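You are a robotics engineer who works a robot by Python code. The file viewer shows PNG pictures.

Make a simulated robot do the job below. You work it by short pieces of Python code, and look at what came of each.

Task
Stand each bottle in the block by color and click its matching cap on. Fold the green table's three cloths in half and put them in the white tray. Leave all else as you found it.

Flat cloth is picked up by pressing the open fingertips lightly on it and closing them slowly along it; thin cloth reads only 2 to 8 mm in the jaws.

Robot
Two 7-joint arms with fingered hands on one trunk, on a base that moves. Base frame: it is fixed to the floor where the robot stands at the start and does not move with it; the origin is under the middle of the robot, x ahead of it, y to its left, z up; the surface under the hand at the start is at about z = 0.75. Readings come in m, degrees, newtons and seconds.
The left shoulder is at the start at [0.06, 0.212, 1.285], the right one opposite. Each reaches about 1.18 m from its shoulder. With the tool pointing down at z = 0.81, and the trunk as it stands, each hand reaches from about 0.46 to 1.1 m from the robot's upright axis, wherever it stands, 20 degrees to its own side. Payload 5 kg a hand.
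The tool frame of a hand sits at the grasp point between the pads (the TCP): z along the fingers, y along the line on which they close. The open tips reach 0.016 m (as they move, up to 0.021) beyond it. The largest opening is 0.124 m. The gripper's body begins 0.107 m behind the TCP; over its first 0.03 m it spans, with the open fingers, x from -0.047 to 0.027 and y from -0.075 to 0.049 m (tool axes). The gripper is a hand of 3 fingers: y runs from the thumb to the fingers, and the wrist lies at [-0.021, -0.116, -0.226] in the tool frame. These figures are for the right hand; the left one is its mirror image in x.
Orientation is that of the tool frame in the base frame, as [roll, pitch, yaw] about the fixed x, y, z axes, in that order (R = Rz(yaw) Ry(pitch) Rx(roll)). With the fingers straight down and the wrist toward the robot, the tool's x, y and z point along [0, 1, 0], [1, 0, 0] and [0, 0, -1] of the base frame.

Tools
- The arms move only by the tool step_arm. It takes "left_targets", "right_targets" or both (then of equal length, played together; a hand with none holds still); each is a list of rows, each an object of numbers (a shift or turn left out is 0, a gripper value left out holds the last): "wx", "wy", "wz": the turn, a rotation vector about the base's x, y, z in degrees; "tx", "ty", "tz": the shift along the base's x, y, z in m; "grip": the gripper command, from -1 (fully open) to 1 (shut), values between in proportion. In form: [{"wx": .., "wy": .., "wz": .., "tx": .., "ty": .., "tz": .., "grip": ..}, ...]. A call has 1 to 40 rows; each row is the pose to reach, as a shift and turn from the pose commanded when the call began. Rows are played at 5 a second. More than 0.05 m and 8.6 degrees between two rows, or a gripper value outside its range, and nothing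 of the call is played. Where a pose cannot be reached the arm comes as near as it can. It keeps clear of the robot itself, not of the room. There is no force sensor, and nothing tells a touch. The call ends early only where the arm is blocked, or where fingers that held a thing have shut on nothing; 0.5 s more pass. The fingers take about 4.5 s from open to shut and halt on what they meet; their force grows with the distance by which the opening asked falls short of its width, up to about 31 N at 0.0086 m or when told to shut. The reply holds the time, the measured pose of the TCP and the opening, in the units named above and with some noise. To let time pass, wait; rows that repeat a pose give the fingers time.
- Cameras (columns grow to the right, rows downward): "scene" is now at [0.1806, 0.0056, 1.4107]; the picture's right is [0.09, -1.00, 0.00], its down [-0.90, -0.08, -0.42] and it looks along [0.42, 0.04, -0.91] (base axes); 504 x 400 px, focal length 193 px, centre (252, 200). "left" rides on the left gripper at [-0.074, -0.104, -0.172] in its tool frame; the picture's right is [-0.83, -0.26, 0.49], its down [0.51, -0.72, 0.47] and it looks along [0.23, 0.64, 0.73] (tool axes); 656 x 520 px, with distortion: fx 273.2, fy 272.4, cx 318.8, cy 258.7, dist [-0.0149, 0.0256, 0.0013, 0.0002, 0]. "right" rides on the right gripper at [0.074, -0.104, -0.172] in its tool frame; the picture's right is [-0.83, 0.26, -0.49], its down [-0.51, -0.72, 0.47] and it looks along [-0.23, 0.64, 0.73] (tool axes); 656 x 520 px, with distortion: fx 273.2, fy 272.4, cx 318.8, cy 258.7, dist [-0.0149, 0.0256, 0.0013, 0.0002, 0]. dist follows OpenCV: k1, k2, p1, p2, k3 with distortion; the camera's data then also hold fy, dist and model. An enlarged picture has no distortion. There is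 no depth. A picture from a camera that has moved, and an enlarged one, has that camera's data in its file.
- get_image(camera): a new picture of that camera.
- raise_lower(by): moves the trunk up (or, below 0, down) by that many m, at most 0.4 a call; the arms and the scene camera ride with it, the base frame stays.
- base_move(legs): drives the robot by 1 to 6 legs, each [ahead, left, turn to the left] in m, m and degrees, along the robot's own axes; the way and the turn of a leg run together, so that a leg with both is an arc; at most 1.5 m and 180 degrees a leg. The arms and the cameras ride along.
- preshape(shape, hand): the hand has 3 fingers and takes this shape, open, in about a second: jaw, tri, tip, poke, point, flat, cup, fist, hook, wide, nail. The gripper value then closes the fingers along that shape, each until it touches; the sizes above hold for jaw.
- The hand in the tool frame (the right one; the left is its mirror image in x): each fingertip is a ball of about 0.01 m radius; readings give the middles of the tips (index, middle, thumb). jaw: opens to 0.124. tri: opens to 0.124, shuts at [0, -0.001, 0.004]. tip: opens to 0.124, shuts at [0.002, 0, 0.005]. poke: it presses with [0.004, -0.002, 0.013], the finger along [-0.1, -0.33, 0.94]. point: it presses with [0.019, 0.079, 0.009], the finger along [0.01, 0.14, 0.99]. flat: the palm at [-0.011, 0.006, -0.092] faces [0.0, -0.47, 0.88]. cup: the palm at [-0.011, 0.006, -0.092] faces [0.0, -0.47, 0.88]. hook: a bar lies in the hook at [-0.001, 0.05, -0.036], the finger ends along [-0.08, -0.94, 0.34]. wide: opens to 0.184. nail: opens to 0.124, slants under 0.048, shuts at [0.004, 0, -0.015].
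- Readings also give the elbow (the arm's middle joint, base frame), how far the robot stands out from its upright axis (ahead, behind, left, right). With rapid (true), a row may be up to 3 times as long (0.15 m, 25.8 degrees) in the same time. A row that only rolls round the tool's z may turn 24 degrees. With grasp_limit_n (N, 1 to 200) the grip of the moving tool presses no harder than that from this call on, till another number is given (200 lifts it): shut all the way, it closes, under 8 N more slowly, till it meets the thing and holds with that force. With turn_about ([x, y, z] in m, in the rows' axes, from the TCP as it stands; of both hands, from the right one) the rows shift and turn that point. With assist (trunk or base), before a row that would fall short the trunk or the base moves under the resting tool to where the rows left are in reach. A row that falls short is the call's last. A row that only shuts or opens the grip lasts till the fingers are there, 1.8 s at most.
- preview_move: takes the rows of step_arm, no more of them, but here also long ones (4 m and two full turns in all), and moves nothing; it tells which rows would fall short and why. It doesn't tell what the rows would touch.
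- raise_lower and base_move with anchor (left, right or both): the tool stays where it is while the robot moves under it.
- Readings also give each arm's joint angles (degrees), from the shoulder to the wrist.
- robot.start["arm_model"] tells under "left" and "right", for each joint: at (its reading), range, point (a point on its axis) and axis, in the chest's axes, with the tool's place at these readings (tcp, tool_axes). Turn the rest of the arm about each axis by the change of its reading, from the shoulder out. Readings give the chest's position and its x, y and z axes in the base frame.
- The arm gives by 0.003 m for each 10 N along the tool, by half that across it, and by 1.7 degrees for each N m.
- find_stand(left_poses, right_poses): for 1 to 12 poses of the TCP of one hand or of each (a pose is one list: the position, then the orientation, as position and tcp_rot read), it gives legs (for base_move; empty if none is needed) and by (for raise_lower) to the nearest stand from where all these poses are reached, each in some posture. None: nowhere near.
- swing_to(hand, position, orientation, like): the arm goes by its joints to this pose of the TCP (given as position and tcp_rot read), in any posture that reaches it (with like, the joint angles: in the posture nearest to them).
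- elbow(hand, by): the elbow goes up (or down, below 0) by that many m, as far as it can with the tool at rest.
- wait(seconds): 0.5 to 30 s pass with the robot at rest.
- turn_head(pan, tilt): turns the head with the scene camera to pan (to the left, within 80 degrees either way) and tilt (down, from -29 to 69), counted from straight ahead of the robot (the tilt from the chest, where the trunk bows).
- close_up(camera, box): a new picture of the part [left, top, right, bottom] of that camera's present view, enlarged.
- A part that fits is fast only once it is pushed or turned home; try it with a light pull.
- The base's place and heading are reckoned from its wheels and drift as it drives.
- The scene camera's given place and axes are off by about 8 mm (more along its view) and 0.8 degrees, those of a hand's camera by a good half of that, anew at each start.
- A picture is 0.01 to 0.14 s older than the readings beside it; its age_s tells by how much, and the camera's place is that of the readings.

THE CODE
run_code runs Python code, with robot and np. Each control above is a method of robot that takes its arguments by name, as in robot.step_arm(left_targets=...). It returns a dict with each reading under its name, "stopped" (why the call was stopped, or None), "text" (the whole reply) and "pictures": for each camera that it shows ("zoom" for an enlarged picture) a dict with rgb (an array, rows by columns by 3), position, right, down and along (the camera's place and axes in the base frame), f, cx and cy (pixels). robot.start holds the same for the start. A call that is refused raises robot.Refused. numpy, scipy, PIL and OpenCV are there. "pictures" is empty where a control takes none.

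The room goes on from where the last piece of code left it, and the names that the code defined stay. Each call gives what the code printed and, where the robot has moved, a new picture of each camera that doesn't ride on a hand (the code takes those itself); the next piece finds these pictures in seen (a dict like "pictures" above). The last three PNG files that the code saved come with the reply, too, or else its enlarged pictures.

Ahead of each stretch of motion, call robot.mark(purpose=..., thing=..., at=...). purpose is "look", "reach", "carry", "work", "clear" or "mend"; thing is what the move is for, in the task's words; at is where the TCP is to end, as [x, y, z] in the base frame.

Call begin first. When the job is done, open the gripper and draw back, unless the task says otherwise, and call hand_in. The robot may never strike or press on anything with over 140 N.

Request:
begin()

```text
The code runs in /workdir/runs/start0.
t: 0.0
left_position: [0.7219, 0.4023, 0.9081]
left_tcp_rot: [-179.9, 0.0, 89.9]
left_grip_width: 0.1238
left_shape: jaw
left_fingertips: [[-0.0095, 0.0711, 0.0037], [0.016, 0.0715, 0.0049], [0.0008, -0.0718, 0.0022]]
left_joint angles: [41.8, 30.8, 2.3, 107.0, 30.0, -87.8, 6.7]
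left_elbow: [0.227, 0.458, 0.9078]
right_position: [0.619, -0.2975, 0.8975]
right_tcp_rot: [179.7, -0.2, 90.1]
right_grip_width: 0.1238
right_shape: jaw
right_fingertips: [[0.0091, 0.0712, 0.0043], [-0.0167, 0.0723, 0.0054], [0.0001, -0.0717, 0.0016]]
right_joint angles: [31.1, 24.3, 0.8, 125.9, 21.7, -94.4, 13.5]
right_elbow: [0.1578, -0.409, 0.8579]
trunk travel left (down, up): [-0.475, 0.088]
robot x, y, heading: [-0.0021, -0.0022, 0.0]
stands out: [0.82, 0.26, 0.54, 0.49]
chest position: [0.0413, 0.0, 1.2923]
chest axes: [[0.9209, 0.0, -0.3897], [0.0, 1.0, 0.0], [0.3897, 0.0, 0.9209]]
head pan, tilt: [4.9, 65.0]
at 0 s; pictures: scene
```

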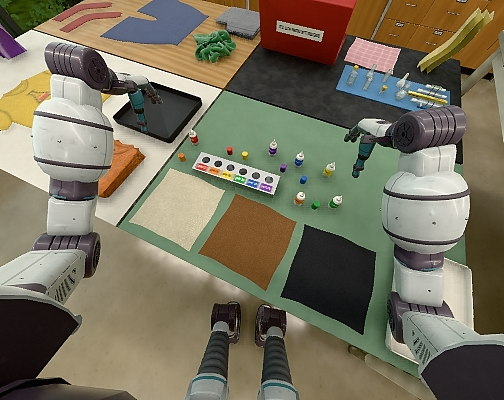

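```python
from PIL import Image
import json
print(robot.start.keys())
for k,v in robot.start.items():
    if k not in('pictures','text'): print(k, v)
p=robot.start['pictures']['scene']
print({k:v for k,v in p.items() if k!='rgb'})
def save(p,name,s=1):
    im=Image.fromarray(p['rgb'])
    if s!=1: im=im.resize((im.width*s,im.height*s),Image.LANCZOS)
    im.save(name)
save(p,'scene.png',3)
z=robot.close_up(camera='scene',box=[165,115,285,210]); save(z['pictures']['zoom'],'z1.png')
print({k:v for k,v in z['pictures']['zoom'].items() if k!='rgb'}, z['pictures']['zoom']['rgb'].shape)
z2=robot.close_up(camera='scene',box=[255,125,365,220]); save(z2['pictures']['zoom'],'z2.png')
```

```text
dict_keys(['stopped', 'text', 't', 'left_position', 'left_tcp_rot', 'left_grip_width', 'left_shape', 'left_fingertips', 'left_joint angles', 'left_elbow', 'right_position', 'right_tcp_rot', 'right_grip_width', 'right_shape', 'right_fingertips', 'right_joint angles', 'right_elbow', 'trunk travel left (down, up)', 'robot x, y, heading', 'stands out', 'chest position', 'chest axes', 'head pan, tilt', 'pictures', 'arm_model'])
stopped None
t 0.0
left_position [0.7219, 0.4023, 0.9081]
left_tcp_rot [-179.9, 0.0, 89.9]
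left_grip_width 0.1238
left_shape jaw
left_fingertips [[-0.0095, 0.0711, 0.0037], [0.016, 0.0715, 0.0049], [0.0008, -0.0718, 0.0022]]
left_joint angles [41.8, 30.8, 2.3, 107.0, 30.0, -87.8, 6.7]
left_elbow [0.227, 0.458, 0.9078]
right_position [0.619, -0.2975, 0.8975]
right_tcp_rot [179.7, -0.2, 90.1]
right_grip_width 0.1238
right_shape jaw
right_fingertips [[0.0091, 0.0712, 0.0043], [-0.0167, 0.0723, 0.0054], [0.0001, -0.0717, 0.0016]]
right_joint angles [31.1, 24.3, 0.8, 125.9, 21.7, -94.4, 13.5]
right_elbow [0.1578, -0.409, 0.8579]
trunk travel left (down, up) [-0.475, 0.088]
robot x, y, heading [-0.0021, -0.0022, 0.0]
stands out [0.82, 0.26, 0.54, 0.49]
chest position [0.0413, 0.0, 1.2923]
chest axes [[0.9209, 0.0, -0.3897], [0.0, 1.0, 0.0], [0.3897, 0.0, 0.9209]]
head pan, tilt [4.9, 65.0]
arm_model {'left': {'at': [41.84, 30.77, 2.25, 107.04, 29.95, -87.85, 6.66], 'range': [[-66.0, 170.0], [-23.0, 147.0], [-147.0, 147.0], [2.0, 144.0], [-164.0, 164.0], [-115.0, 115.0], [-172.0, 172.0]], 'point': [[0.02, 0.1279, 0.0], [0.02, 0.2117, 0.0], [0.1023, 0.2852, -0.0919], [0.3204, 0.4577, -0.2817], [0.4228, 0.459, -0.178], [0.5822, 0.4237, 0.0741], [0.6298, 0.4236, 0.0464]], 'axis': [[0.0, -1.0, 0.0], [0.745, 0.0, 0.6671], [-0.5731, -0.5117, 0.6401], [0.3703, -0.8585, -0.3547], [-0.5309, 0.1177, -0.8392], [-0.0597, -0.993, -0.1015], [-0.8647, 0.0006, 0.5023]], 'slides': [False, False, False, False, False, False, False], 'tcp': [0.7765, 0.4022, -0.0888], 'tool_axes': [[0.0014, 1.0, 0.0012], [0.9215, -0.0018, 0.3883], [0.3883, 0.0005, -0.9215]]}, 'right': {'at': [31.15, 24.31, 0.84, 125.95, 21.73, -94.42, 13.45], 'range': [[-66.0, 170.0], [-23.0, 147.0], [-147.0, 147.0], [2.0, 144.0], [-164.0, 164.0], [-115.0, 115.0], [-172.0, 172.0]], 'point': [[0.02, -0.128, 0.0], [0.02, -0.2117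, 0.0], [0.0876, -0.2708, -0.1119], [0.2761, -0.4092, -0.3544], [0.3662, -0.3888, -0.2416], [0.4904, -0.3195, 0.0229], [0.5382, -0.3193, -0.0044]], 'axis': [[0.0, -1.0, 0.0], [-0.8558, 0.0, -0.5173], [0.4714, -0.4117, -0.7799], [-0.2255, -0.9112, 0.3447], [0.4135, 0.2308, 0.8808], [0.1172, -0.9728, 0.1999], [0.8683, 0.0027, -0.496]], 'slides': [False, False, False, False, False, False, False], 'tcp': [0.6858, -0.2974, -0.1385], 'tool_axes': [[-0.0019, 1.0, 0.0021], [0.9187, 0.0009, 0.395], [0.395, 0.0027, -0.9187]]}}
{'position': array([0.1806, 0.0056, 1.4107]), 'right': array([ 0.086 , -0.9963,  0.    ]), 'down': array([-0.9033, -0.078 , -0.422 ]), 'along': array([ 0.4204,  0.0363, -0.9066]), 'f': 192.8, 'cx': 252.0, 'cy': 200.0, 'age_s': 0.057}
{'position': array([0.1806, 0.0056, 1.4107]), 'right': array([ 0.086 , -0.9963,  0.    ]), 'down': array([-0.9033, -0.078 , -0.422 ]), 'along': array([ 0.4204,  0.0363, -0.9066]), 'f': 809.8, 'cx': 365.4, 'cy': 357.5, 'age_s': 0.057} (400, 504, 3)
at 0 s; pictures: scene.png, z1.png, z2.png
```

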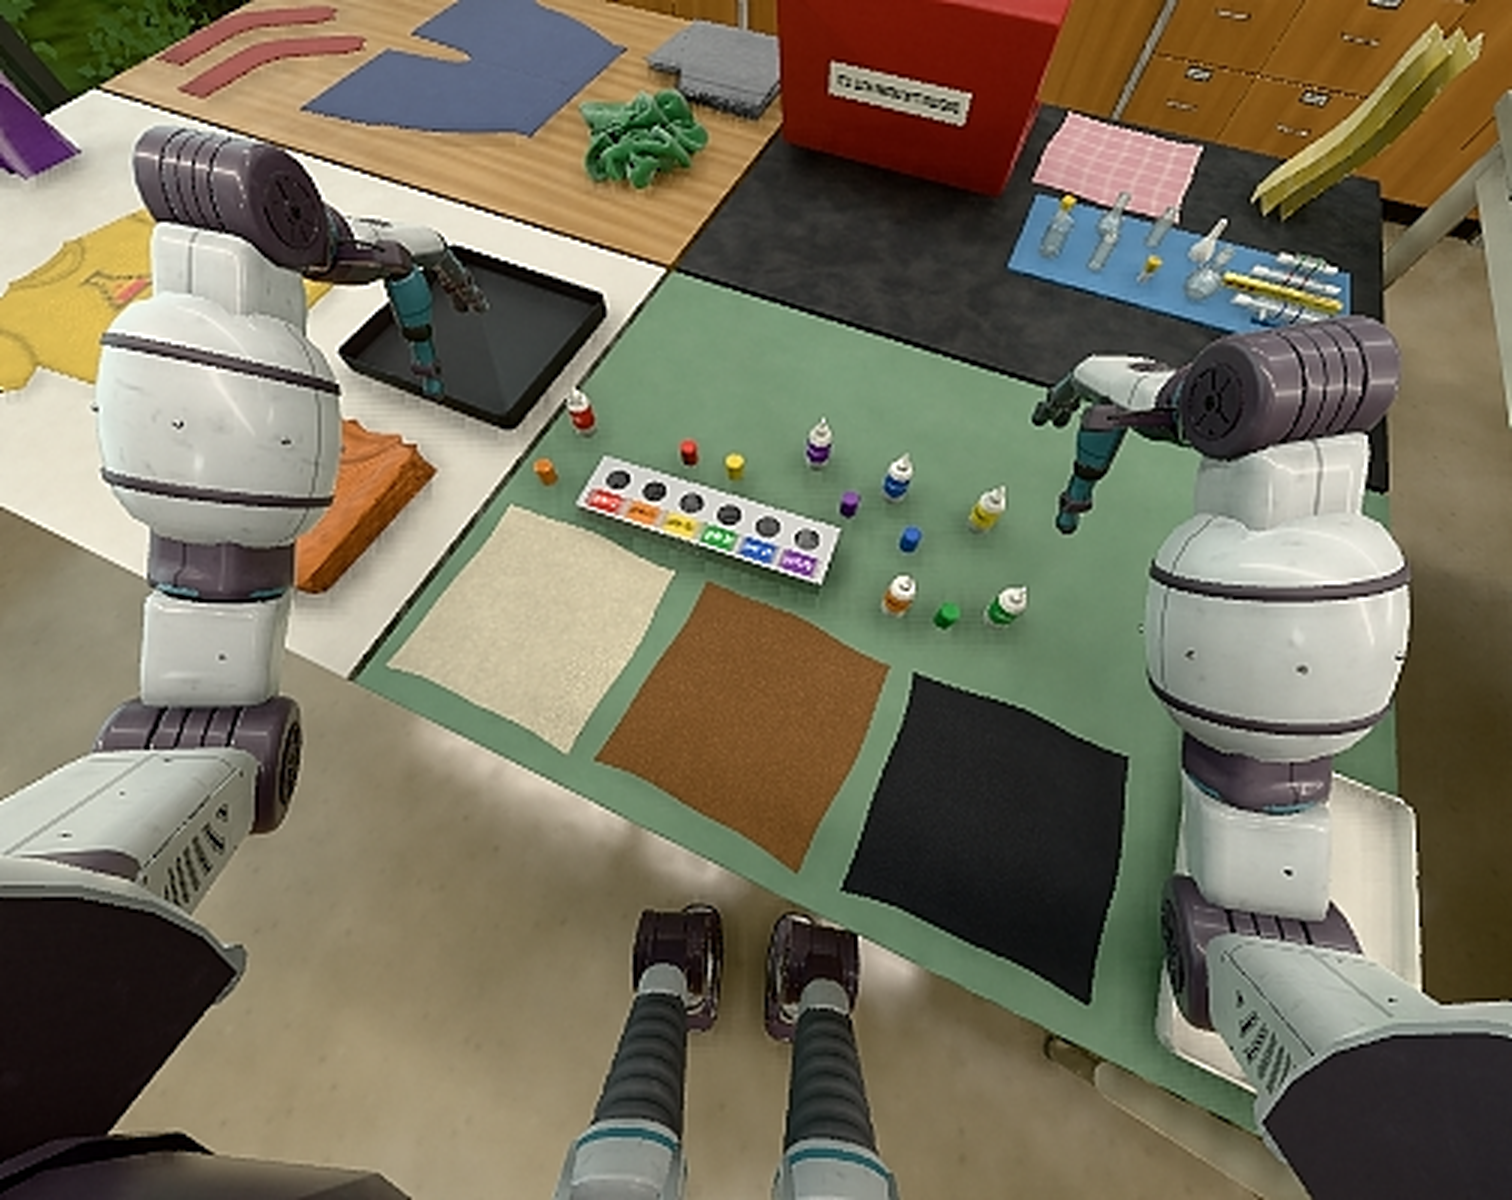

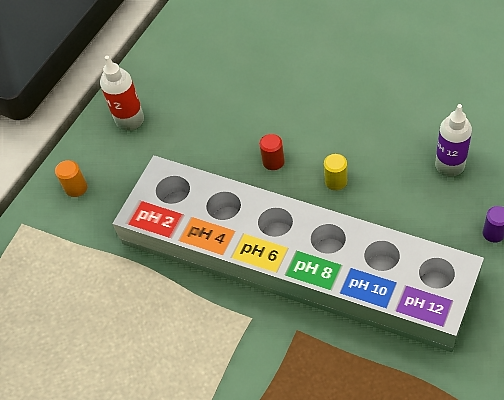

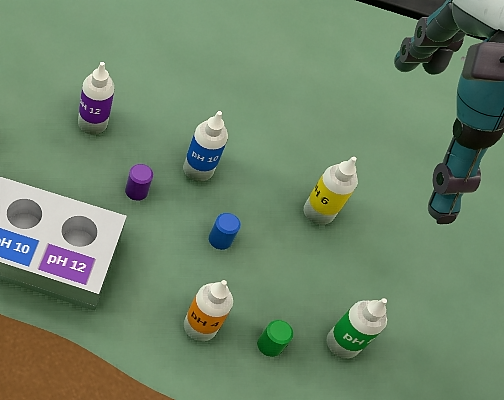

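```python
L=robot.get_image(camera='left'); R=robot.get_image(camera='right')
pl=L['pictures']['left']; pr=R['pictures']['right']
for p in (pl,pr): print({k:v for k,v in p.items() if k!='rgb'})
save(pl,'l.png',2); save(pr,'r.png',2)
```

```text
{'position': array([0.6178, 0.3285, 1.0794]), 'right': array([-0.2635, -0.83  , -0.4915]), 'down': array([-0.7215,  0.5078, -0.4707]), 'along': array([ 0.6403,  0.2306, -0.7327]), 'f': 273.2, 'cx': 318.8, 'cy': 258.7, 'fy': 272.4, 'dist': array([-0.0149,  0.0256,  0.0013,  0.0002,  0.    ]), 'model': 'radial', 'age_s': 0.034}
{'position': array([ 0.5143, -0.2247,  1.0686]), 'right': array([ 0.2598, -0.8306,  0.4925]), 'down': array([-0.7181, -0.5072, -0.4766]), 'along': array([ 0.6457, -0.2298, -0.7282]), 'f': 273.2, 'cx': 318.8, 'cy': 258.7, 'fy': 272.4, 'dist': array([-0.0149,  0.0256,  0.0013,  0.0002,  0.    ]), 'model': 'radial', 'age_s': 0.03}
at 0 s; pictures: l.png, r.png
```

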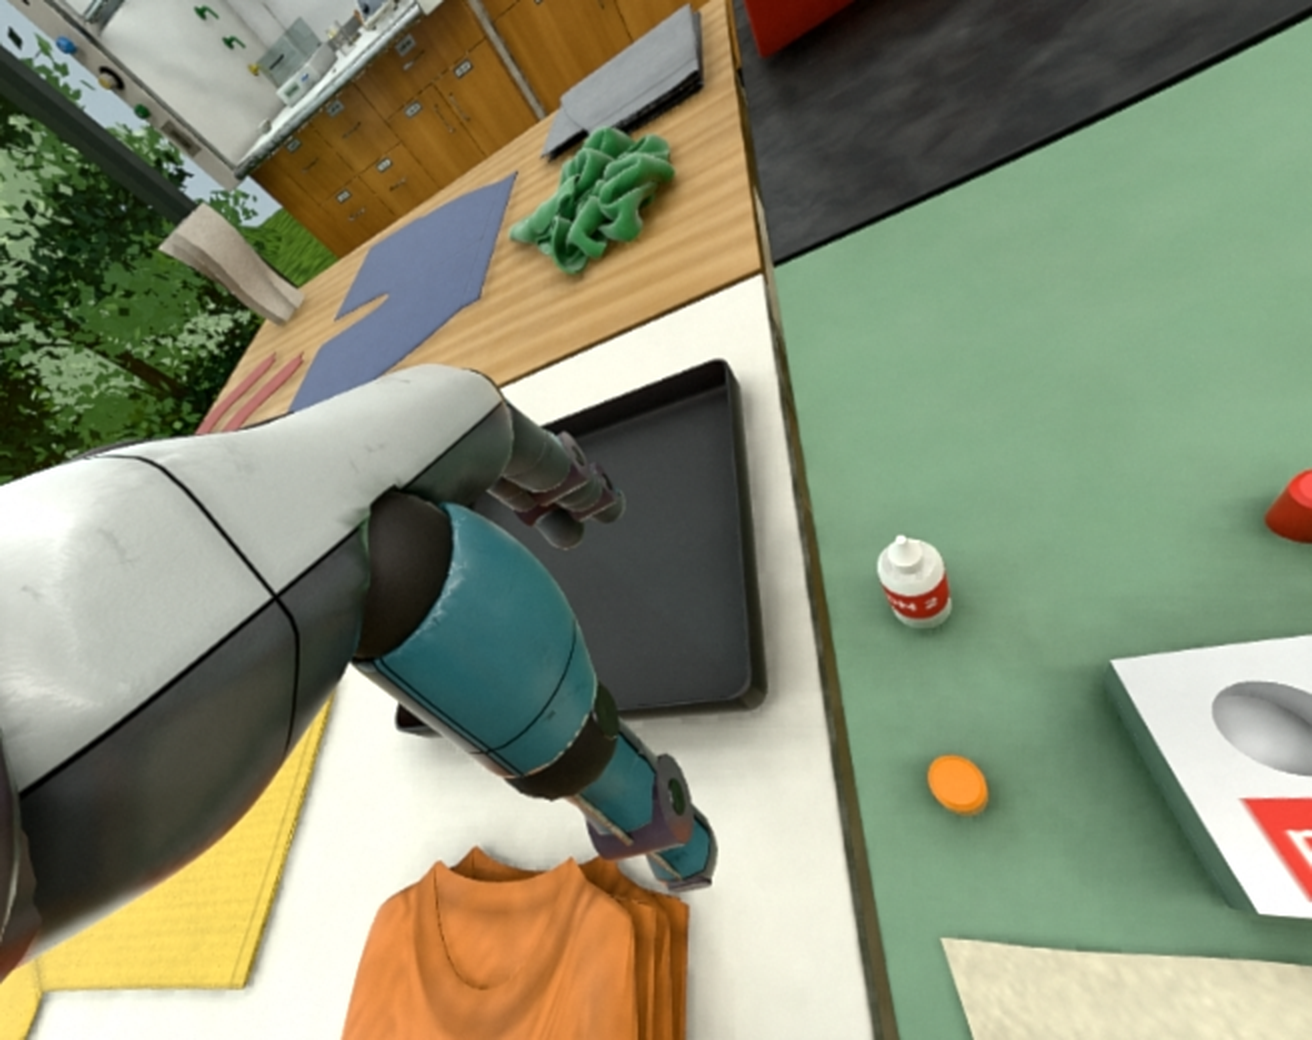

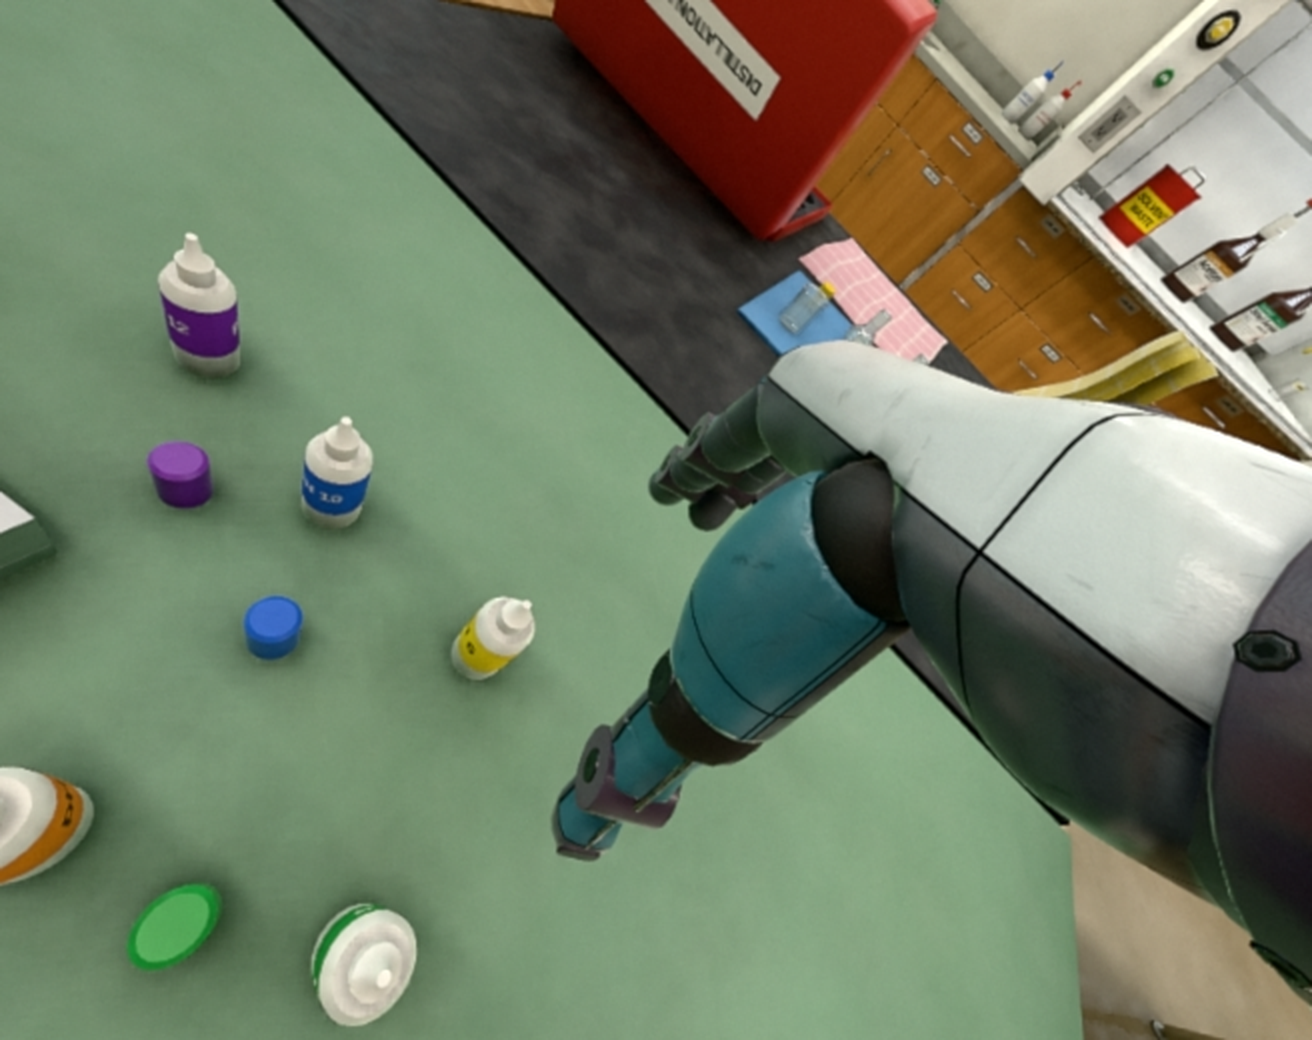

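```python
import cv2
from PIL import ImageDraw
from scipy.spatial.transform import Rotation as Rot
def ray(p,u,v):
    if 'dist' in p and p.get('dist') is not None:
        K=np.array([[p['f'],0,p['cx']],[0,p.get('fy',p['f']),p['cy']],[0,0,1]])
        x,y=cv2.undistortPoints(np.array([[[u,v]]],float),K,np.array(p['dist'],float))[0,0]
    else:
        x=(u-p['cx'])/p['f']; y=(v-p['cy'])/p.get('fy',p['f'])
    d=x*np.array(p['right'])+y*np.array(p['down'])+np.array(p['along'])
    return np.array(p['position'],float), d/np.linalg.norm(d)
def onz(p,u,v,z):
    o,d=ray(p,u,v); return o+d*(z-o[2])/d[2]
def proj(p,X):
    X=np.atleast_2d(np.array(X,float))-np.array(p['position'])
    x=X@np.array(p['right']); y=X@np.array(p['down']); z=X@np.array(p['along'])
    x=x/z;y=y/z
    if 'dist' in p and p.get('dist') is not None:
        k1,k2,p1,p2,k3=p['dist']; r2=x*x+y*y; c=1+k1*r2+k2*r2*r2+k3*r2**3
        x,y=x*c+2*p1*x*y+p2*(r2+2*x*x), y*c+p1*(r2+2*y*y)+2*p2*x*y
    return np.squeeze(np.stack([p['f']*x+p['cx'],p.get('fy',p['f'])*y+p['cy']],1))
def tri(rays):
    A=np.zeros((3,3));b=np.zeros(3)
    for o,d in rays:
        M=np.eye(3)-np.outer(d,d);A+=M;b+=M@o
    X=np.linalg.solve(A,b)
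    return X,[float(np.linalg.norm((np.eye(3)-np.outer(d,d))@(X-o))) for o,d in rays]
def zoom(cam,box):
    return robot.close_up(camera=cam,box=[int(round(b)) for b in box])['pictures']['zoom']
def zoom_at(cam,p,X,half=42):
    u,v=proj(p,X); h,w=p['rgb'].shape[:2]
    hw=half; hh=half*h/w
    u=np.clip(u,hw,w-hw); v=np.clip(v,hh,h-hh)
    return zoom(cam,[u-hw,v-hh,u+hw,v+hh])
def grid(ps,name,cols=2,s=1):
    ims=[Image.fromarray(q['rgb'] if isinstance(q,dict) else q) for q in ps]
    w=max(i.width for i in ims)*s;h=max(i.height for i in ims)*s
    rows=(len(ims)+cols-1)//cols
    G=Image.new('RGB',(w*cols,h*rows))
    for k,i in enumerate(ims): G.paste(i.resize((i.width*s,i.height*s),Image.LANCZOS),((k%cols)*w,(k//cols)*h))
    G.save(name)
S0=robot.start['pictures']['scene']
sA=zoom('scene',[165,120,249,187]); sB=zoom('scene',[215,135,299,202]); sC=zoom('scene',[262,130,346,197]); sD=zoom('scene',[270,155,354,222])
for q in (sA,sB,sC,sD): print(q['f'],q['cx'],q['cy'],q['rgb'].shape)
save(sA,'a.png',2);save(sB,'b.png',2);save(sC,'c.png',2)
```

```text
1151.1 520.7 477.6 (400, 504, 3)
1151.1 222.1 388.1 (400, 504, 3)
1151.1 -58.4 417.9 (400, 504, 3)
1151.1 -106.2 268.7 (400, 504, 3)
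at 0 s; pictures: a.png, b.png, c.png
```

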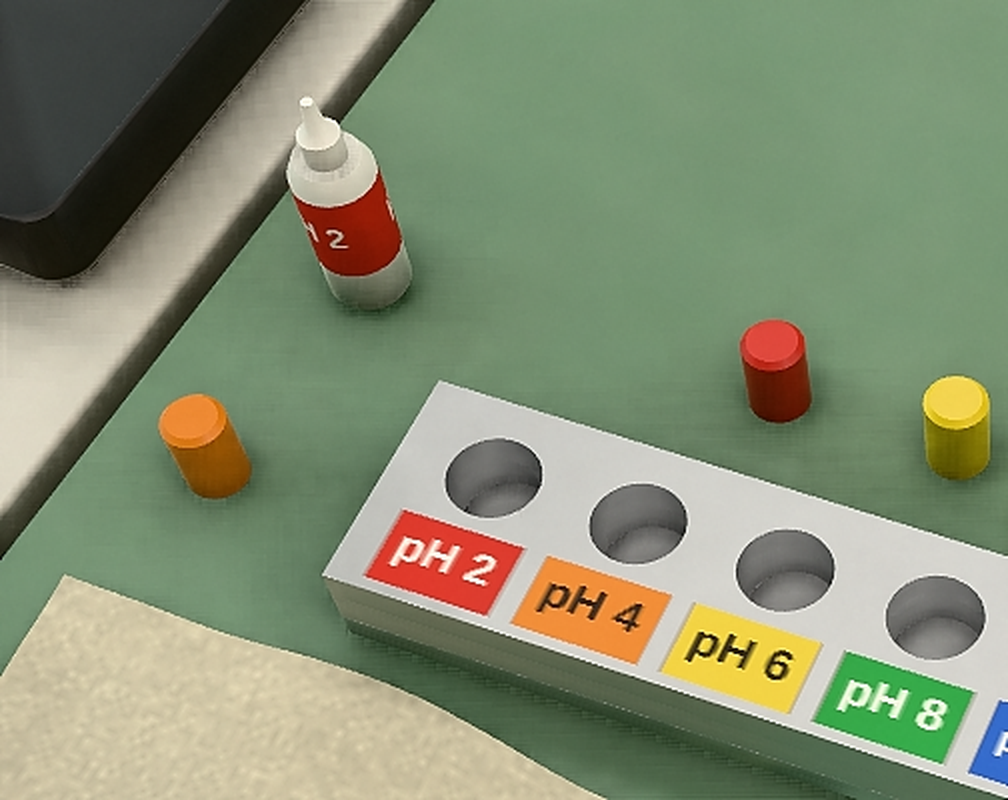

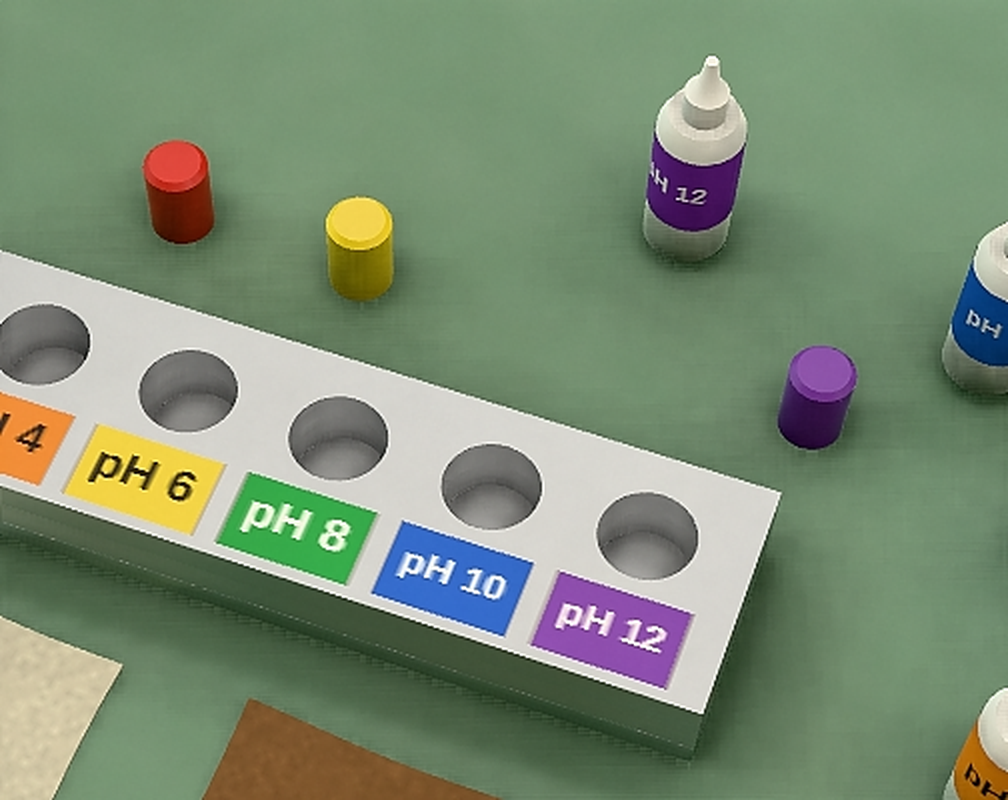

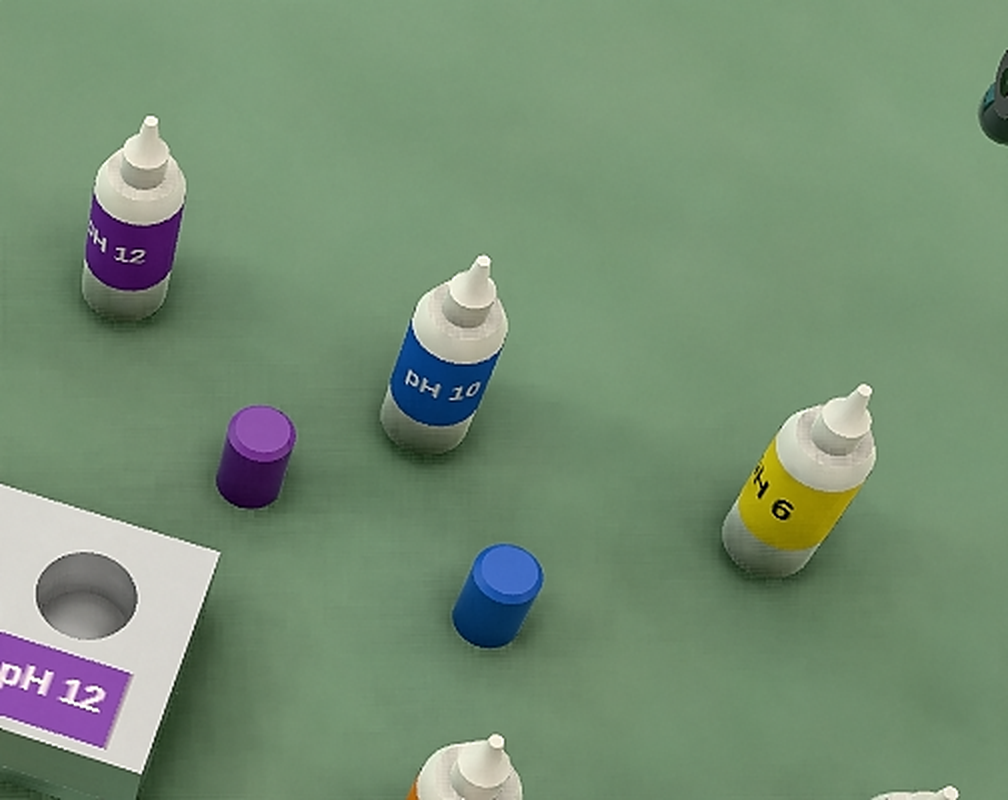

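```python
rA=zoom('right',[40,100,230,250]); rB=zoom('right',[90,210,290,368]); rC=zoom('right',[0,350,220,520])
lA=zoom('left',[410,240,656,435])
for q in (rA,rB,rC,lA): print(q['f'],q['cx'],q['cy'],q['rgb'].shape, q['along'])
grid([rA,rB,rC,lA],'a.png'); save(sD,'b.png',2)
```

```text
942.2 957.0 551.2 (521, 656, 3) [ 0.6457 -0.2298 -0.7282]
896.9 750.0 160.8 (521, 656, 3) [ 0.6457 -0.2298 -0.7282]
838.9 953.3 -271.8 (521, 656, 3) [ 0.6457 -0.2298 -0.7282]
728.6 -220.2 50.4 (521, 656, 3) [ 0.6403  0.2306 -0.7327]
at 0 s; pictures: a.png, b.png
```

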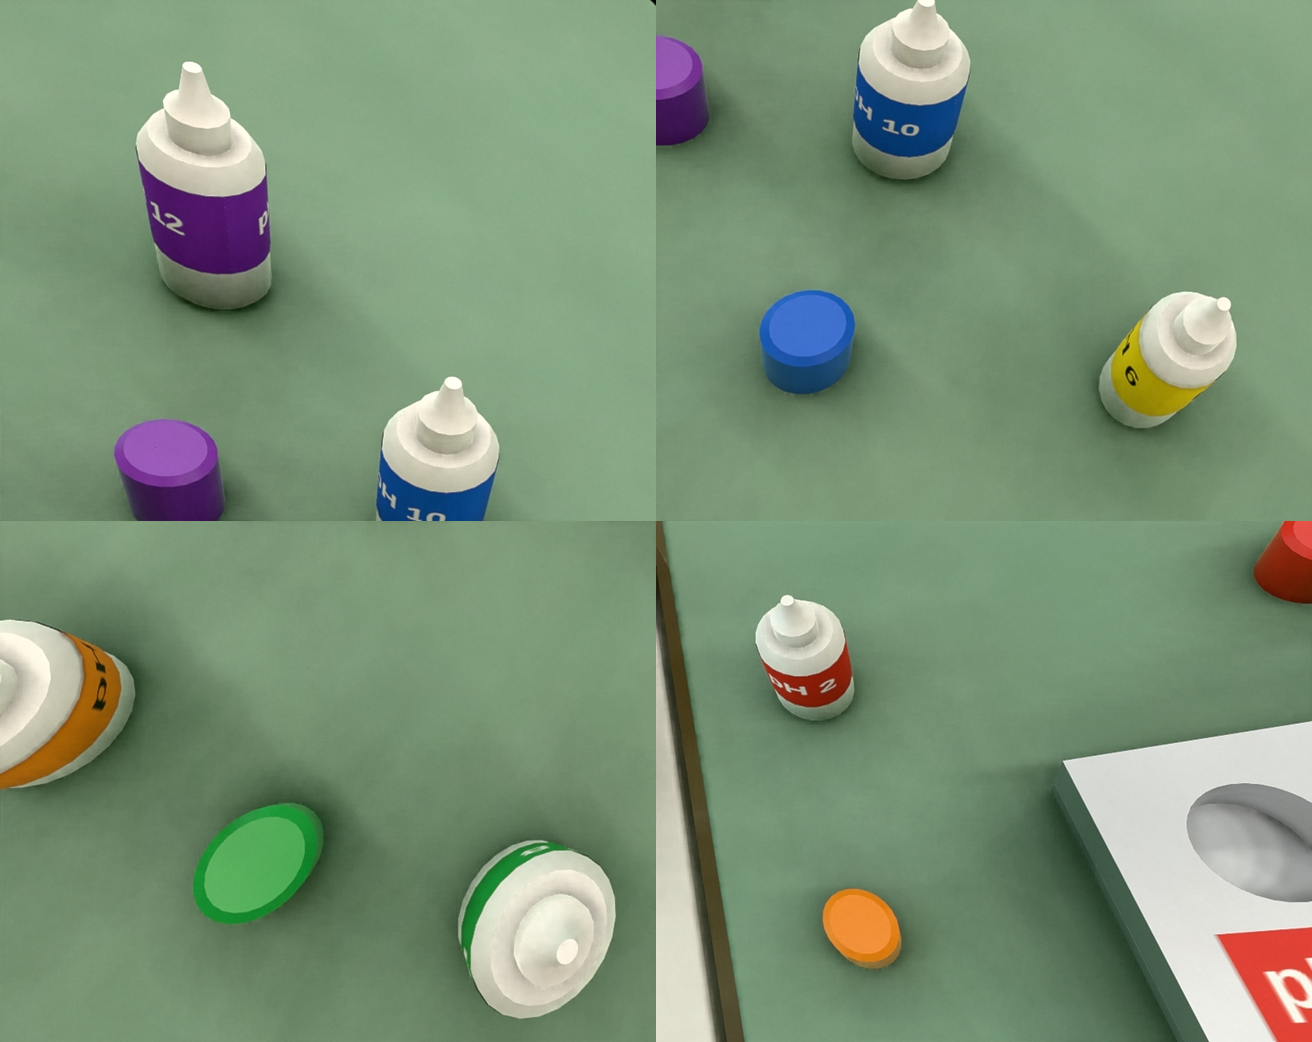

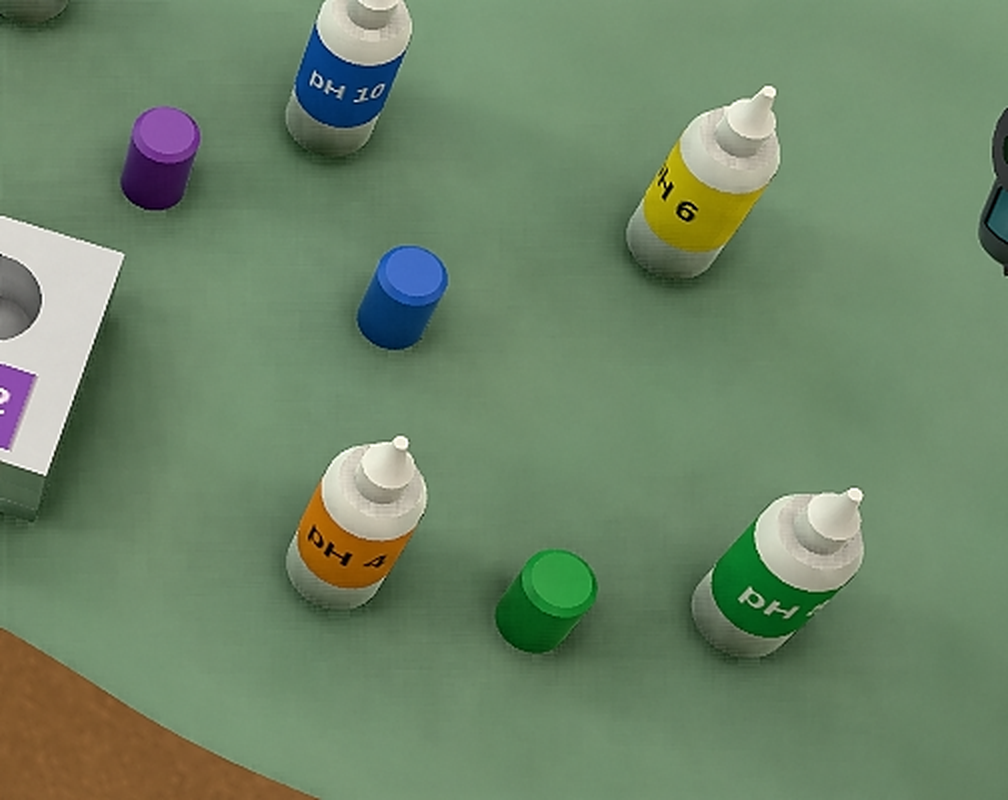

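```python
def h2(u,v): return ((u+.5)/2-.5,(v+.5)/2-.5)
obs={
'tip_red':[(sA,*h2(306,101)),(lA,787-656,601-521)],
'cap_orange':[(sA,*h2(191,416)),(lA,860-656,926-521)],
'blk_fl':[(sA,*h2(440,381)),(lA,1063-656,761-521)],
'tip_purple':[(sB,*h2(712,60)),(rA,191,67)],
'tip_blue':[(sC,*h2(484,261)),(rA,453,383)],
'cap_purple':[(sB,*h2(823,370)),(rA,166,447)],
'cap_blue':[(sC,*h2(508,570)),(rB,807-656,326)],
'tip_yellow':[(sC,*h2(864,389)),(rB,1223-656,304)],
'cap_green':[(sD,*h2(559,577)),(rC,254,864-521)],
'tip_green':[(sD,*h2(854,495)),(rC,567,951-521)],
}
np.set_printoptions(precision=4,suppress=True)
for k,o in obs.items():
    X,e=tri([ray(*q) for q in o]); print(k,X,np.round(e,4))
for n,(q,u,v) in dict(h1=(sA,494,478),h2=(sA,638,524),h3=(sA,785,570),h4=(sB,338,438),h5=(sB,491,487),h6=(sB,647,536),fl=(sA,440,381),nl=(sA,324,576),fr=(sB,781,493),nr=(sB,703,714)).items():
    print(n,onz(q,*h2(u,v),0.78))
print(onz(sB,*h2(692,760),0.75))
for n,(u,v) in dict(c1=(512,506),c2=(675,571),c3=(570,752),c4=(388,666),b1=(708,582),b2=(890,667),b3=(798,872),b4=(596,760),k1=(914,673),k2=(1128,758),k3=(1090,1003),k4=(842,889),tbl_nl=(352,680),tbl_fl=(670,270),tbl_n2=(1255,1135),tray1=(1340,775),tray2=(1415,808),tray3=(1160,1045)).items():
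    print(n,onz(S0,(u+.5)/3-.5,(v+.5)/3-.5,0.75))
```

```text
tip_red [0.7308 0.2942 0.8458] [0.0014 0.0014]
cap_orange [0.6474 0.33   0.7861] [0.0036 0.0036]
blk_fl [0.6674 0.2501 0.788 ] [0.0025 0.0025]
tip_purple [ 0.7242 -0.0361  0.8281] [0.0065 0.0065]
tip_blue [ 0.6795 -0.1441  0.8222] [0.0061 0.0061]
cap_purple [ 0.6502 -0.0813  0.7631] [0.0062 0.0062]
cap_blue [ 0.6035 -0.1641  0.7555] [0.0043 0.0043]
tip_yellow [ 0.6529 -0.2688  0.7998] [0.0038 0.0038]
cap_green [ 0.4928 -0.2071  0.7555] [0.0018 0.0018]
tip_green [ 0.4998 -0.2771  0.8096] [0.0005 0.0005]
h1 [0.6329 0.2286 0.78  ]
h2 [0.6186 0.1776 0.78  ]
h3 [0.6047 0.1267 0.78  ]
h4 [0.5908 0.0758 0.78  ]
h5 [0.5765 0.0249 0.78  ]
h6 [ 0.5626 -0.0259  0.78  ]
fl [0.6713 0.2545 0.78  ]
nl [0.5894 0.2768 0.78  ]
fr [ 0.5823 -0.0679  0.78  ]
nr [ 0.501  -0.0461  0.78  ]
[ 0.4996 -0.0457  0.75  ]
c1 [0.6007 0.3774 0.75  ]
c2 [0.5204 0.1412 0.75  ]
c3 [0.2825 0.2253 0.75  ]
c4 [0.3634 0.4649 0.75  ]
b1 [0.5083 0.0968 0.75  ]
b2 [ 0.4139 -0.134   0.75  ]
b3 [ 0.1826 -0.0368  0.75  ]
b4 [0.2763 0.1944 0.75  ]
k1 [ 0.4088 -0.1624  0.75  ]
k2 [ 0.3297 -0.3981  0.75  ]
k3 [ 0.0937 -0.3201  0.75  ]
k4 [ 0.1707 -0.0825  0.75  ]
tbl_nl [0.3429 0.5012 0.75  ]
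tbl_fl [1.0989 0.2349 0.75  ]
tbl_n2 [ 0.0075 -0.4498  0.75  ]
tray1 [ 0.331  -0.6281  0.75  ]
tray2 [ 0.3024 -0.6972  0.75  ]
tray3 [ 0.0662 -0.3798  0.75  ]
at 0 s; pictures: none, as the robot has not moved
```

```python
import time
from scipy.optimize import least_squares
from scipy import ndimage as ndi
def blob(p,u,v,tol=14,rad=90):
    im=cv2.GaussianBlur(p['rgb'].astype(np.float32),(0,0),0.8)
    ui,vi=int(round(u)),int(round(v))
    c=np.median(im[vi-1:vi+2,ui-1:ui+2].reshape(-1,3),0)
    m=(np.abs(im-c).max(2)<tol)
    yy,xx=np.mgrid[:m.shape[0],:m.shape[1]]
    m&=((xx-u)**2+(yy-v)**2<rad**2)
    lab,n=ndi.label(m); m=ndi.binary_fill_holes(lab==lab[vi,ui])
    return xx[m].mean(),yy[m].mean(),m.sum()
for k,o in obs.items():
    if k.startswith('cap'):
        print(k,[(np.round(q[1:],1),np.round(blob(*q),1)) for q in o])
lB=zoom('left',[410,400,656,520]); lC=zoom('left',[330,80,460,183]); rD=zoom('right',[0,220,80,300]); rE=zoom('right',[480,370,580,450])
sE=zoom('scene',[185,60,269,127]); sF=zoom('scene',[430,130,504,197])
grid([lB,lC,rD,rE],'a.png'); grid([sE,sF],'b.png')
```

```text
cap_orange [(array([ 95.2, 207.8]), array([ 95.7, 209.3, 469. ])), (array([204, 405]), array([ 203.5,  403.1, 2758. ]))]
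cap_purple [(array([411.2, 184.8]), array([411.2, 184.7, 478. ])), (array([166, 447]), array([ 164.7,  448. , 3631. ]))]
cap_blue [(array([253.8, 284.8]), array([253.9, 285.2, 513. ])), (array([151, 326]), array([ 151. ,  325.1, 3707. ]))]
cap_green [(array([279.2, 288.2]), array([279.4, 289.5, 681. ])), (array([254, 343]), array([ 253.8,  343.5, 6809. ]))]
at 0 s; pictures: a.png, b.png
```

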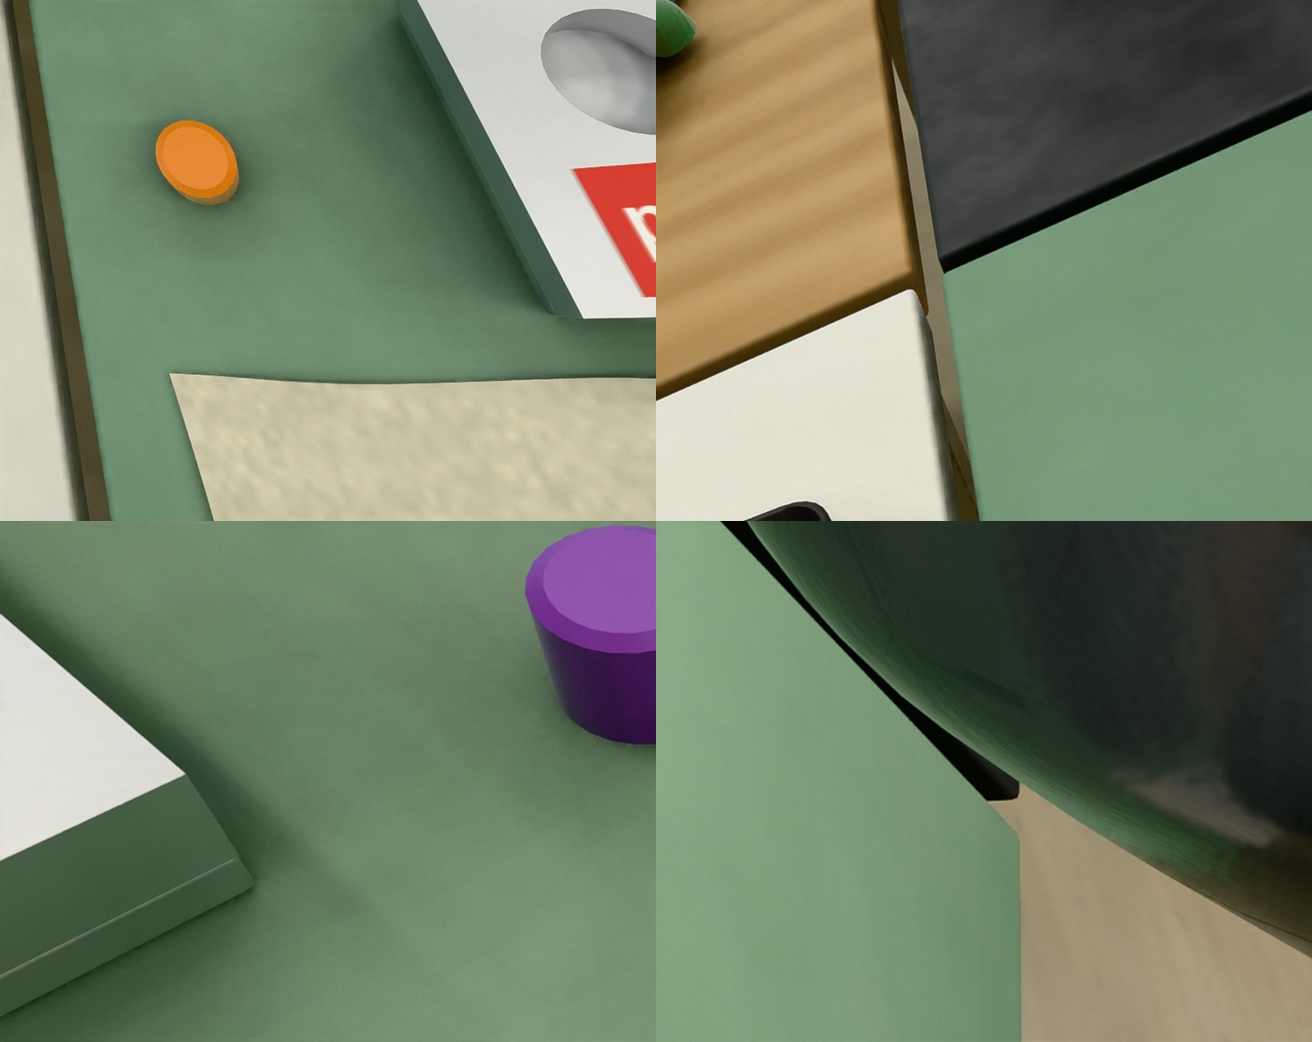

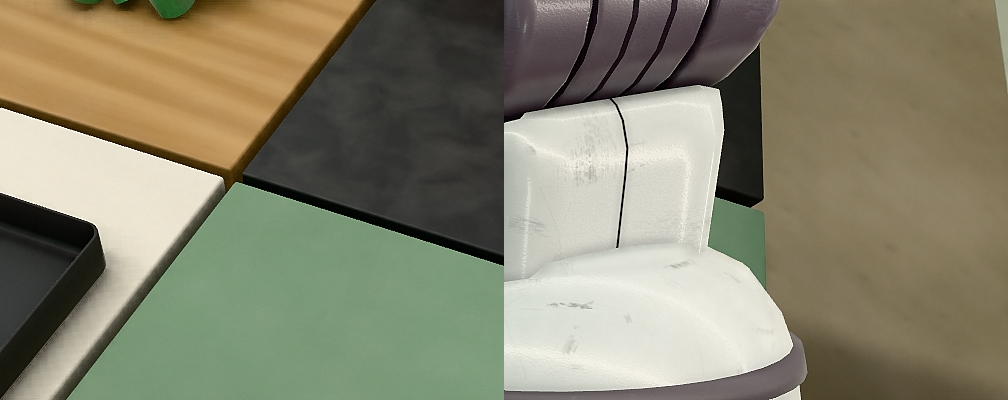

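```python
def corr(p,x):
    # x: 3 shift (camera axes), 3 rotation (camera axes, rad)
    Rc=np.stack([p['right'],p['down'],p['along']],1)
    U,_,Vt=np.linalg.svd(Rc); Rc=U@Vt
    q=dict(p); q['position']=np.array(p['position'])+Rc@x[:3]
    Rn=Rc@Rot.from_rotvec(x[3:6]).as_matrix()
    q['right'],q['down'],q['along']=Rn[:,0],Rn[:,1],Rn[:,2]
    return q
for q in (sA,sB,sC,sD,sE,sF,S0): q['cam']='scene'
for q in (lA,lB,lC,pl): q['cam']='left'
for q in (rA,rB,rC,rD,rE,pr): q['cam']='right'
O={k:list(v) for k,v in obs.items()}
for k in O:
    if k.startswith('cap'): O[k]=[(q[0],*blob(*q)[:2]) for q in O[k]]
O['tbl_fl']=[(sE,235,181),(lC,944-656,273)]
O['tbl_fr']=[(sF,764-504,211),(rE,1020-656,834-521)]
O['tbl_c1']=[(sA,*h2(65,575)),(lB,170,373)]
O['blk_nl']=[(sA,*h2(324,576)),(lB,583,318)]
O['blk_fr']=[(sB,*h2(781,493)),(rD,186,774-521)]
O['blk_lab']=[(sA,*h2(401,509)),(lB,572,169)]
O['blk_nr']=[(sB,*h2(703,714))]
O['tip_orange']=[(sD,*h2(401,442))]
O['cap_red']=[(sA,*blob(sA,*h2(772,341))[:2])]
O['cap_yellow']=[(sA,*blob(sA,*h2(956,399))[:2])]
for n,(q,u,v) in dict(h1=(sA,494,478),h2=(sA,638,524),h3=(sA,785,570),h4=(sB,338,438),h5=(sB,491,487),h6=(sB,647,536)).items(): O['blk_'+n]=[(q,*h2(u,v))]
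extra=[('blk_fr',rD,254,886-521),('blk_nr',sB,*h2(692,760))]
def BA0():
    names=list(O); Z=['tbl','blk','cap','tip']; z0=[.75,.78,.78,.835]
    x0=np.concatenate([np.zeros(18),z0]+[onz(*O[n][0],z0[Z.index(n[:3])])[:2] for n in names])
    ci={'scene':0,'left':6,'right':12}
    def res(x):
        r=[x[0:3]/[.005,.005,.009],x[3:6]/np.radians(.55)]
        for i in (6,12): r+=[x[i:i+3]/.004,x[i+3:i+6]/np.radians(.45)]
        r.append([(x[18]-.75)/.01])
        for j,n in enumerate(names):
            X=np.r_[x[22+2*j:24+2*j],x[18+Z.index(n[:3])]]
            for p,u,v in O[n]:
                i=ci[p['cam']]; r.append((proj(corr(p,x[i:i+6]),X)-[u,v])/(0.8 if p['cam']=='scene' else 1.5)/(2.5 if n.startswith('tbl_f') else 1))
        for n,p,u,v in extra:
            j=names.index(n); X=np.r_[x[22+2*j:24+2*j],x[18]]; i=ci[p['cam']]
            r.append((proj(corr(p,x[i:i+6]),X)-[u,v])/3)
        return np.concatenate(r)
    s=least_squares(res,x0,x_scale=0.01); x=s.x
    C=np.linalg.inv(s.jac.T@s.jac)
    print('cost',s.cost,'max',np.abs(s.fun).max())
    for c,i in ci.items(): print(c,x[i:i+3]*1000,np.degrees(x[i+3:i+6]))
    print('z',x[18:22],np.sqrt(np.diag(C))[18:22])
    P={n:np.r_[x[22+2*j:24+2*j],x[18+Z.index(n[:3])]] for j,n in enumerate(names)}
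    return x,P,s
xb,P,s=BA0()
for n in P: print(n,P[n])
print(np.round(s.fun,1))
```

```text
cost 8.630011859076516 max 1.274297729584788
scene [ 2.1502 -3.0436  5.4474] [ 0.1547  0.4419 -0.1885]
left [-3.2575 -3.2727 -0.6182] [ 0.0464 -0.3862 -0.2366]
right [-2.9581  4.8997 -1.3432] [-0.4101  0.1009 -0.391 ]
z [0.7461 0.7792 0.775  0.8324] [0.004  0.0037 0.0037 0.0034]
tip_red [0.7452 0.2928 0.8324]
cap_orange [0.6561 0.3286 0.775 ]
blk_fl [0.6763 0.2465 0.7792]
tip_purple [ 0.7171 -0.0418  0.8324]
tip_blue [ 0.6698 -0.1481  0.8324]
cap_purple [ 0.641  -0.0878  0.775 ]
cap_blue [ 0.5934 -0.1678  0.775 ]
tip_yellow [ 0.6309 -0.2624  0.8324]
cap_green [ 0.4882 -0.2088  0.775 ]
tip_green [ 0.4947 -0.2732  0.8324]
tbl_fl [1.1036 0.2213 0.7461]
tbl_fr [ 0.734  -0.8407  0.7461]
tbl_c1 [0.6084 0.3702 0.7461]
blk_nl [0.5949 0.2688 0.7792]
blk_fr [ 0.5893 -0.0749  0.7792]
blk_lab [0.6223 0.248  0.7792]
blk_nr [ 0.5077 -0.0529  0.7792]
tip_orange [ 0.4998 -0.1473  0.8324]
cap_red [0.7068 0.1373 0.775 ]
cap_yellow [0.6883 0.0719 0.775 ]
blk_h1 [0.6381 0.2206 0.7792]
blk_h2 [0.6242 0.17   0.7792]
blk_h3 [0.6106 0.1194 0.7792]
blk_h4 [0.5969 0.0686 0.7792]
blk_h5 [0.5829 0.0179 0.7792]
blk_h6 [ 0.5692 -0.0328  0.7792]
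[ 0.4 -0.6  0.6  0.3  0.8 -0.3 -0.8 -0.8 -0.2  0.1 -0.9 -0.5 -0.7  1.2
 -0.3 -0.9  0.2 -0.9 -0.4 -0.   0.3 -0.1 -0.2 -0.3 -0.5  0.3  0.1 -0.4
 -0.1  0.2 -0.2 -0.2  0.1  0.1  0.1  0.2 -0.2 -0.2  0.  -0.4 -0.3  0.1
  0.4 -0.  -0.1 -0.   0.1  0.2  0.7  0.1 -0.6  0.1  0.5  0.  -0.3 -0.2
 -0.4  0.1  0.3  0.1  0.2 -0.1 -0.1 -0.  -0.3 -0.   0.2  0.3 -0.  -0.2
  0.2 -0.9 -0.7  0.6 -0.2  0.3 -0.3 -0.3  0.2  1.3  1.1 -0.8  0.3  0.
 -0.  -0.   0.  -0.   0.  -0.   0.  -0.   0.  -0.   0.  -0.   0.  -0.
  0.  -0.   0.  -0.   0.   0.4 -0.4 -0.1  0.1]
at 0 s; pictures: none, as the robot has not moved
```

```python
CAL={'scene':xb[0:6].copy(),'left':xb[6:12].copy(),'right':xb[12:18].copy()}
def C(p): return corr(p,CAL[p['cam']])
def circ(c,r,n=48):
    t=np.linspace(0,2*np.pi,n); return np.array(c)+r*np.stack([np.cos(t),np.sin(t),0*t],1)
def overlay(p,curves,s=2,box=None,cal=True):
    q=C(p) if cal else p
    im=Image.fromarray(p['rgb']); im=im.resize((im.width*s,im.height*s),Image.BICUBIC); d=ImageDraw.Draw(im)
    for c in curves:
        col=(255,0,255)
        if isinstance(c,tuple): c,col=c
        uv=np.atleast_2d((proj(q,c)+.5)*s-.5)
        for a in uv: d.ellipse([a[0]-.8,a[1]-.8,a[0]+.8,a[1]+.8],fill=col)
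    if box: im=im.crop([b*s for b in box])
    return np.array(im)
ZT=xb[18]
prof=[(0.001,.0145),(0.016,.015),(0.048,.015),(0.058,.015),(0.064,.0075),(0.071,.0072),(0.0863,.002)]
def bottle(xy,z0): return [circ([xy[0],xy[1],z0+h],r) for h,r in prof]
def capm(xy,z0): return [circ([xy[0],xy[1],z0+h],r) for h,r in [(0,.011),(0.027,.011),(0.029,.009)]]
cv=bottle(P['tip_purple'],ZT)+bottle(P['tip_blue'],ZT)+capm(P['cap_purple'],ZT)+[circ(P['blk_h%d'%i],.0163) for i in range(1,7)]+[circ(P['blk_h%d'%i]-[0,0,.025],.0163) for i in range(1,7)]
Image.fromarray(overlay(rA,cv,2)).save('a.png'); Image.fromarray(overlay(sB,cv,3)).save('b.png')
```

```text
at 0 s; pictures: a.png, b.png
```

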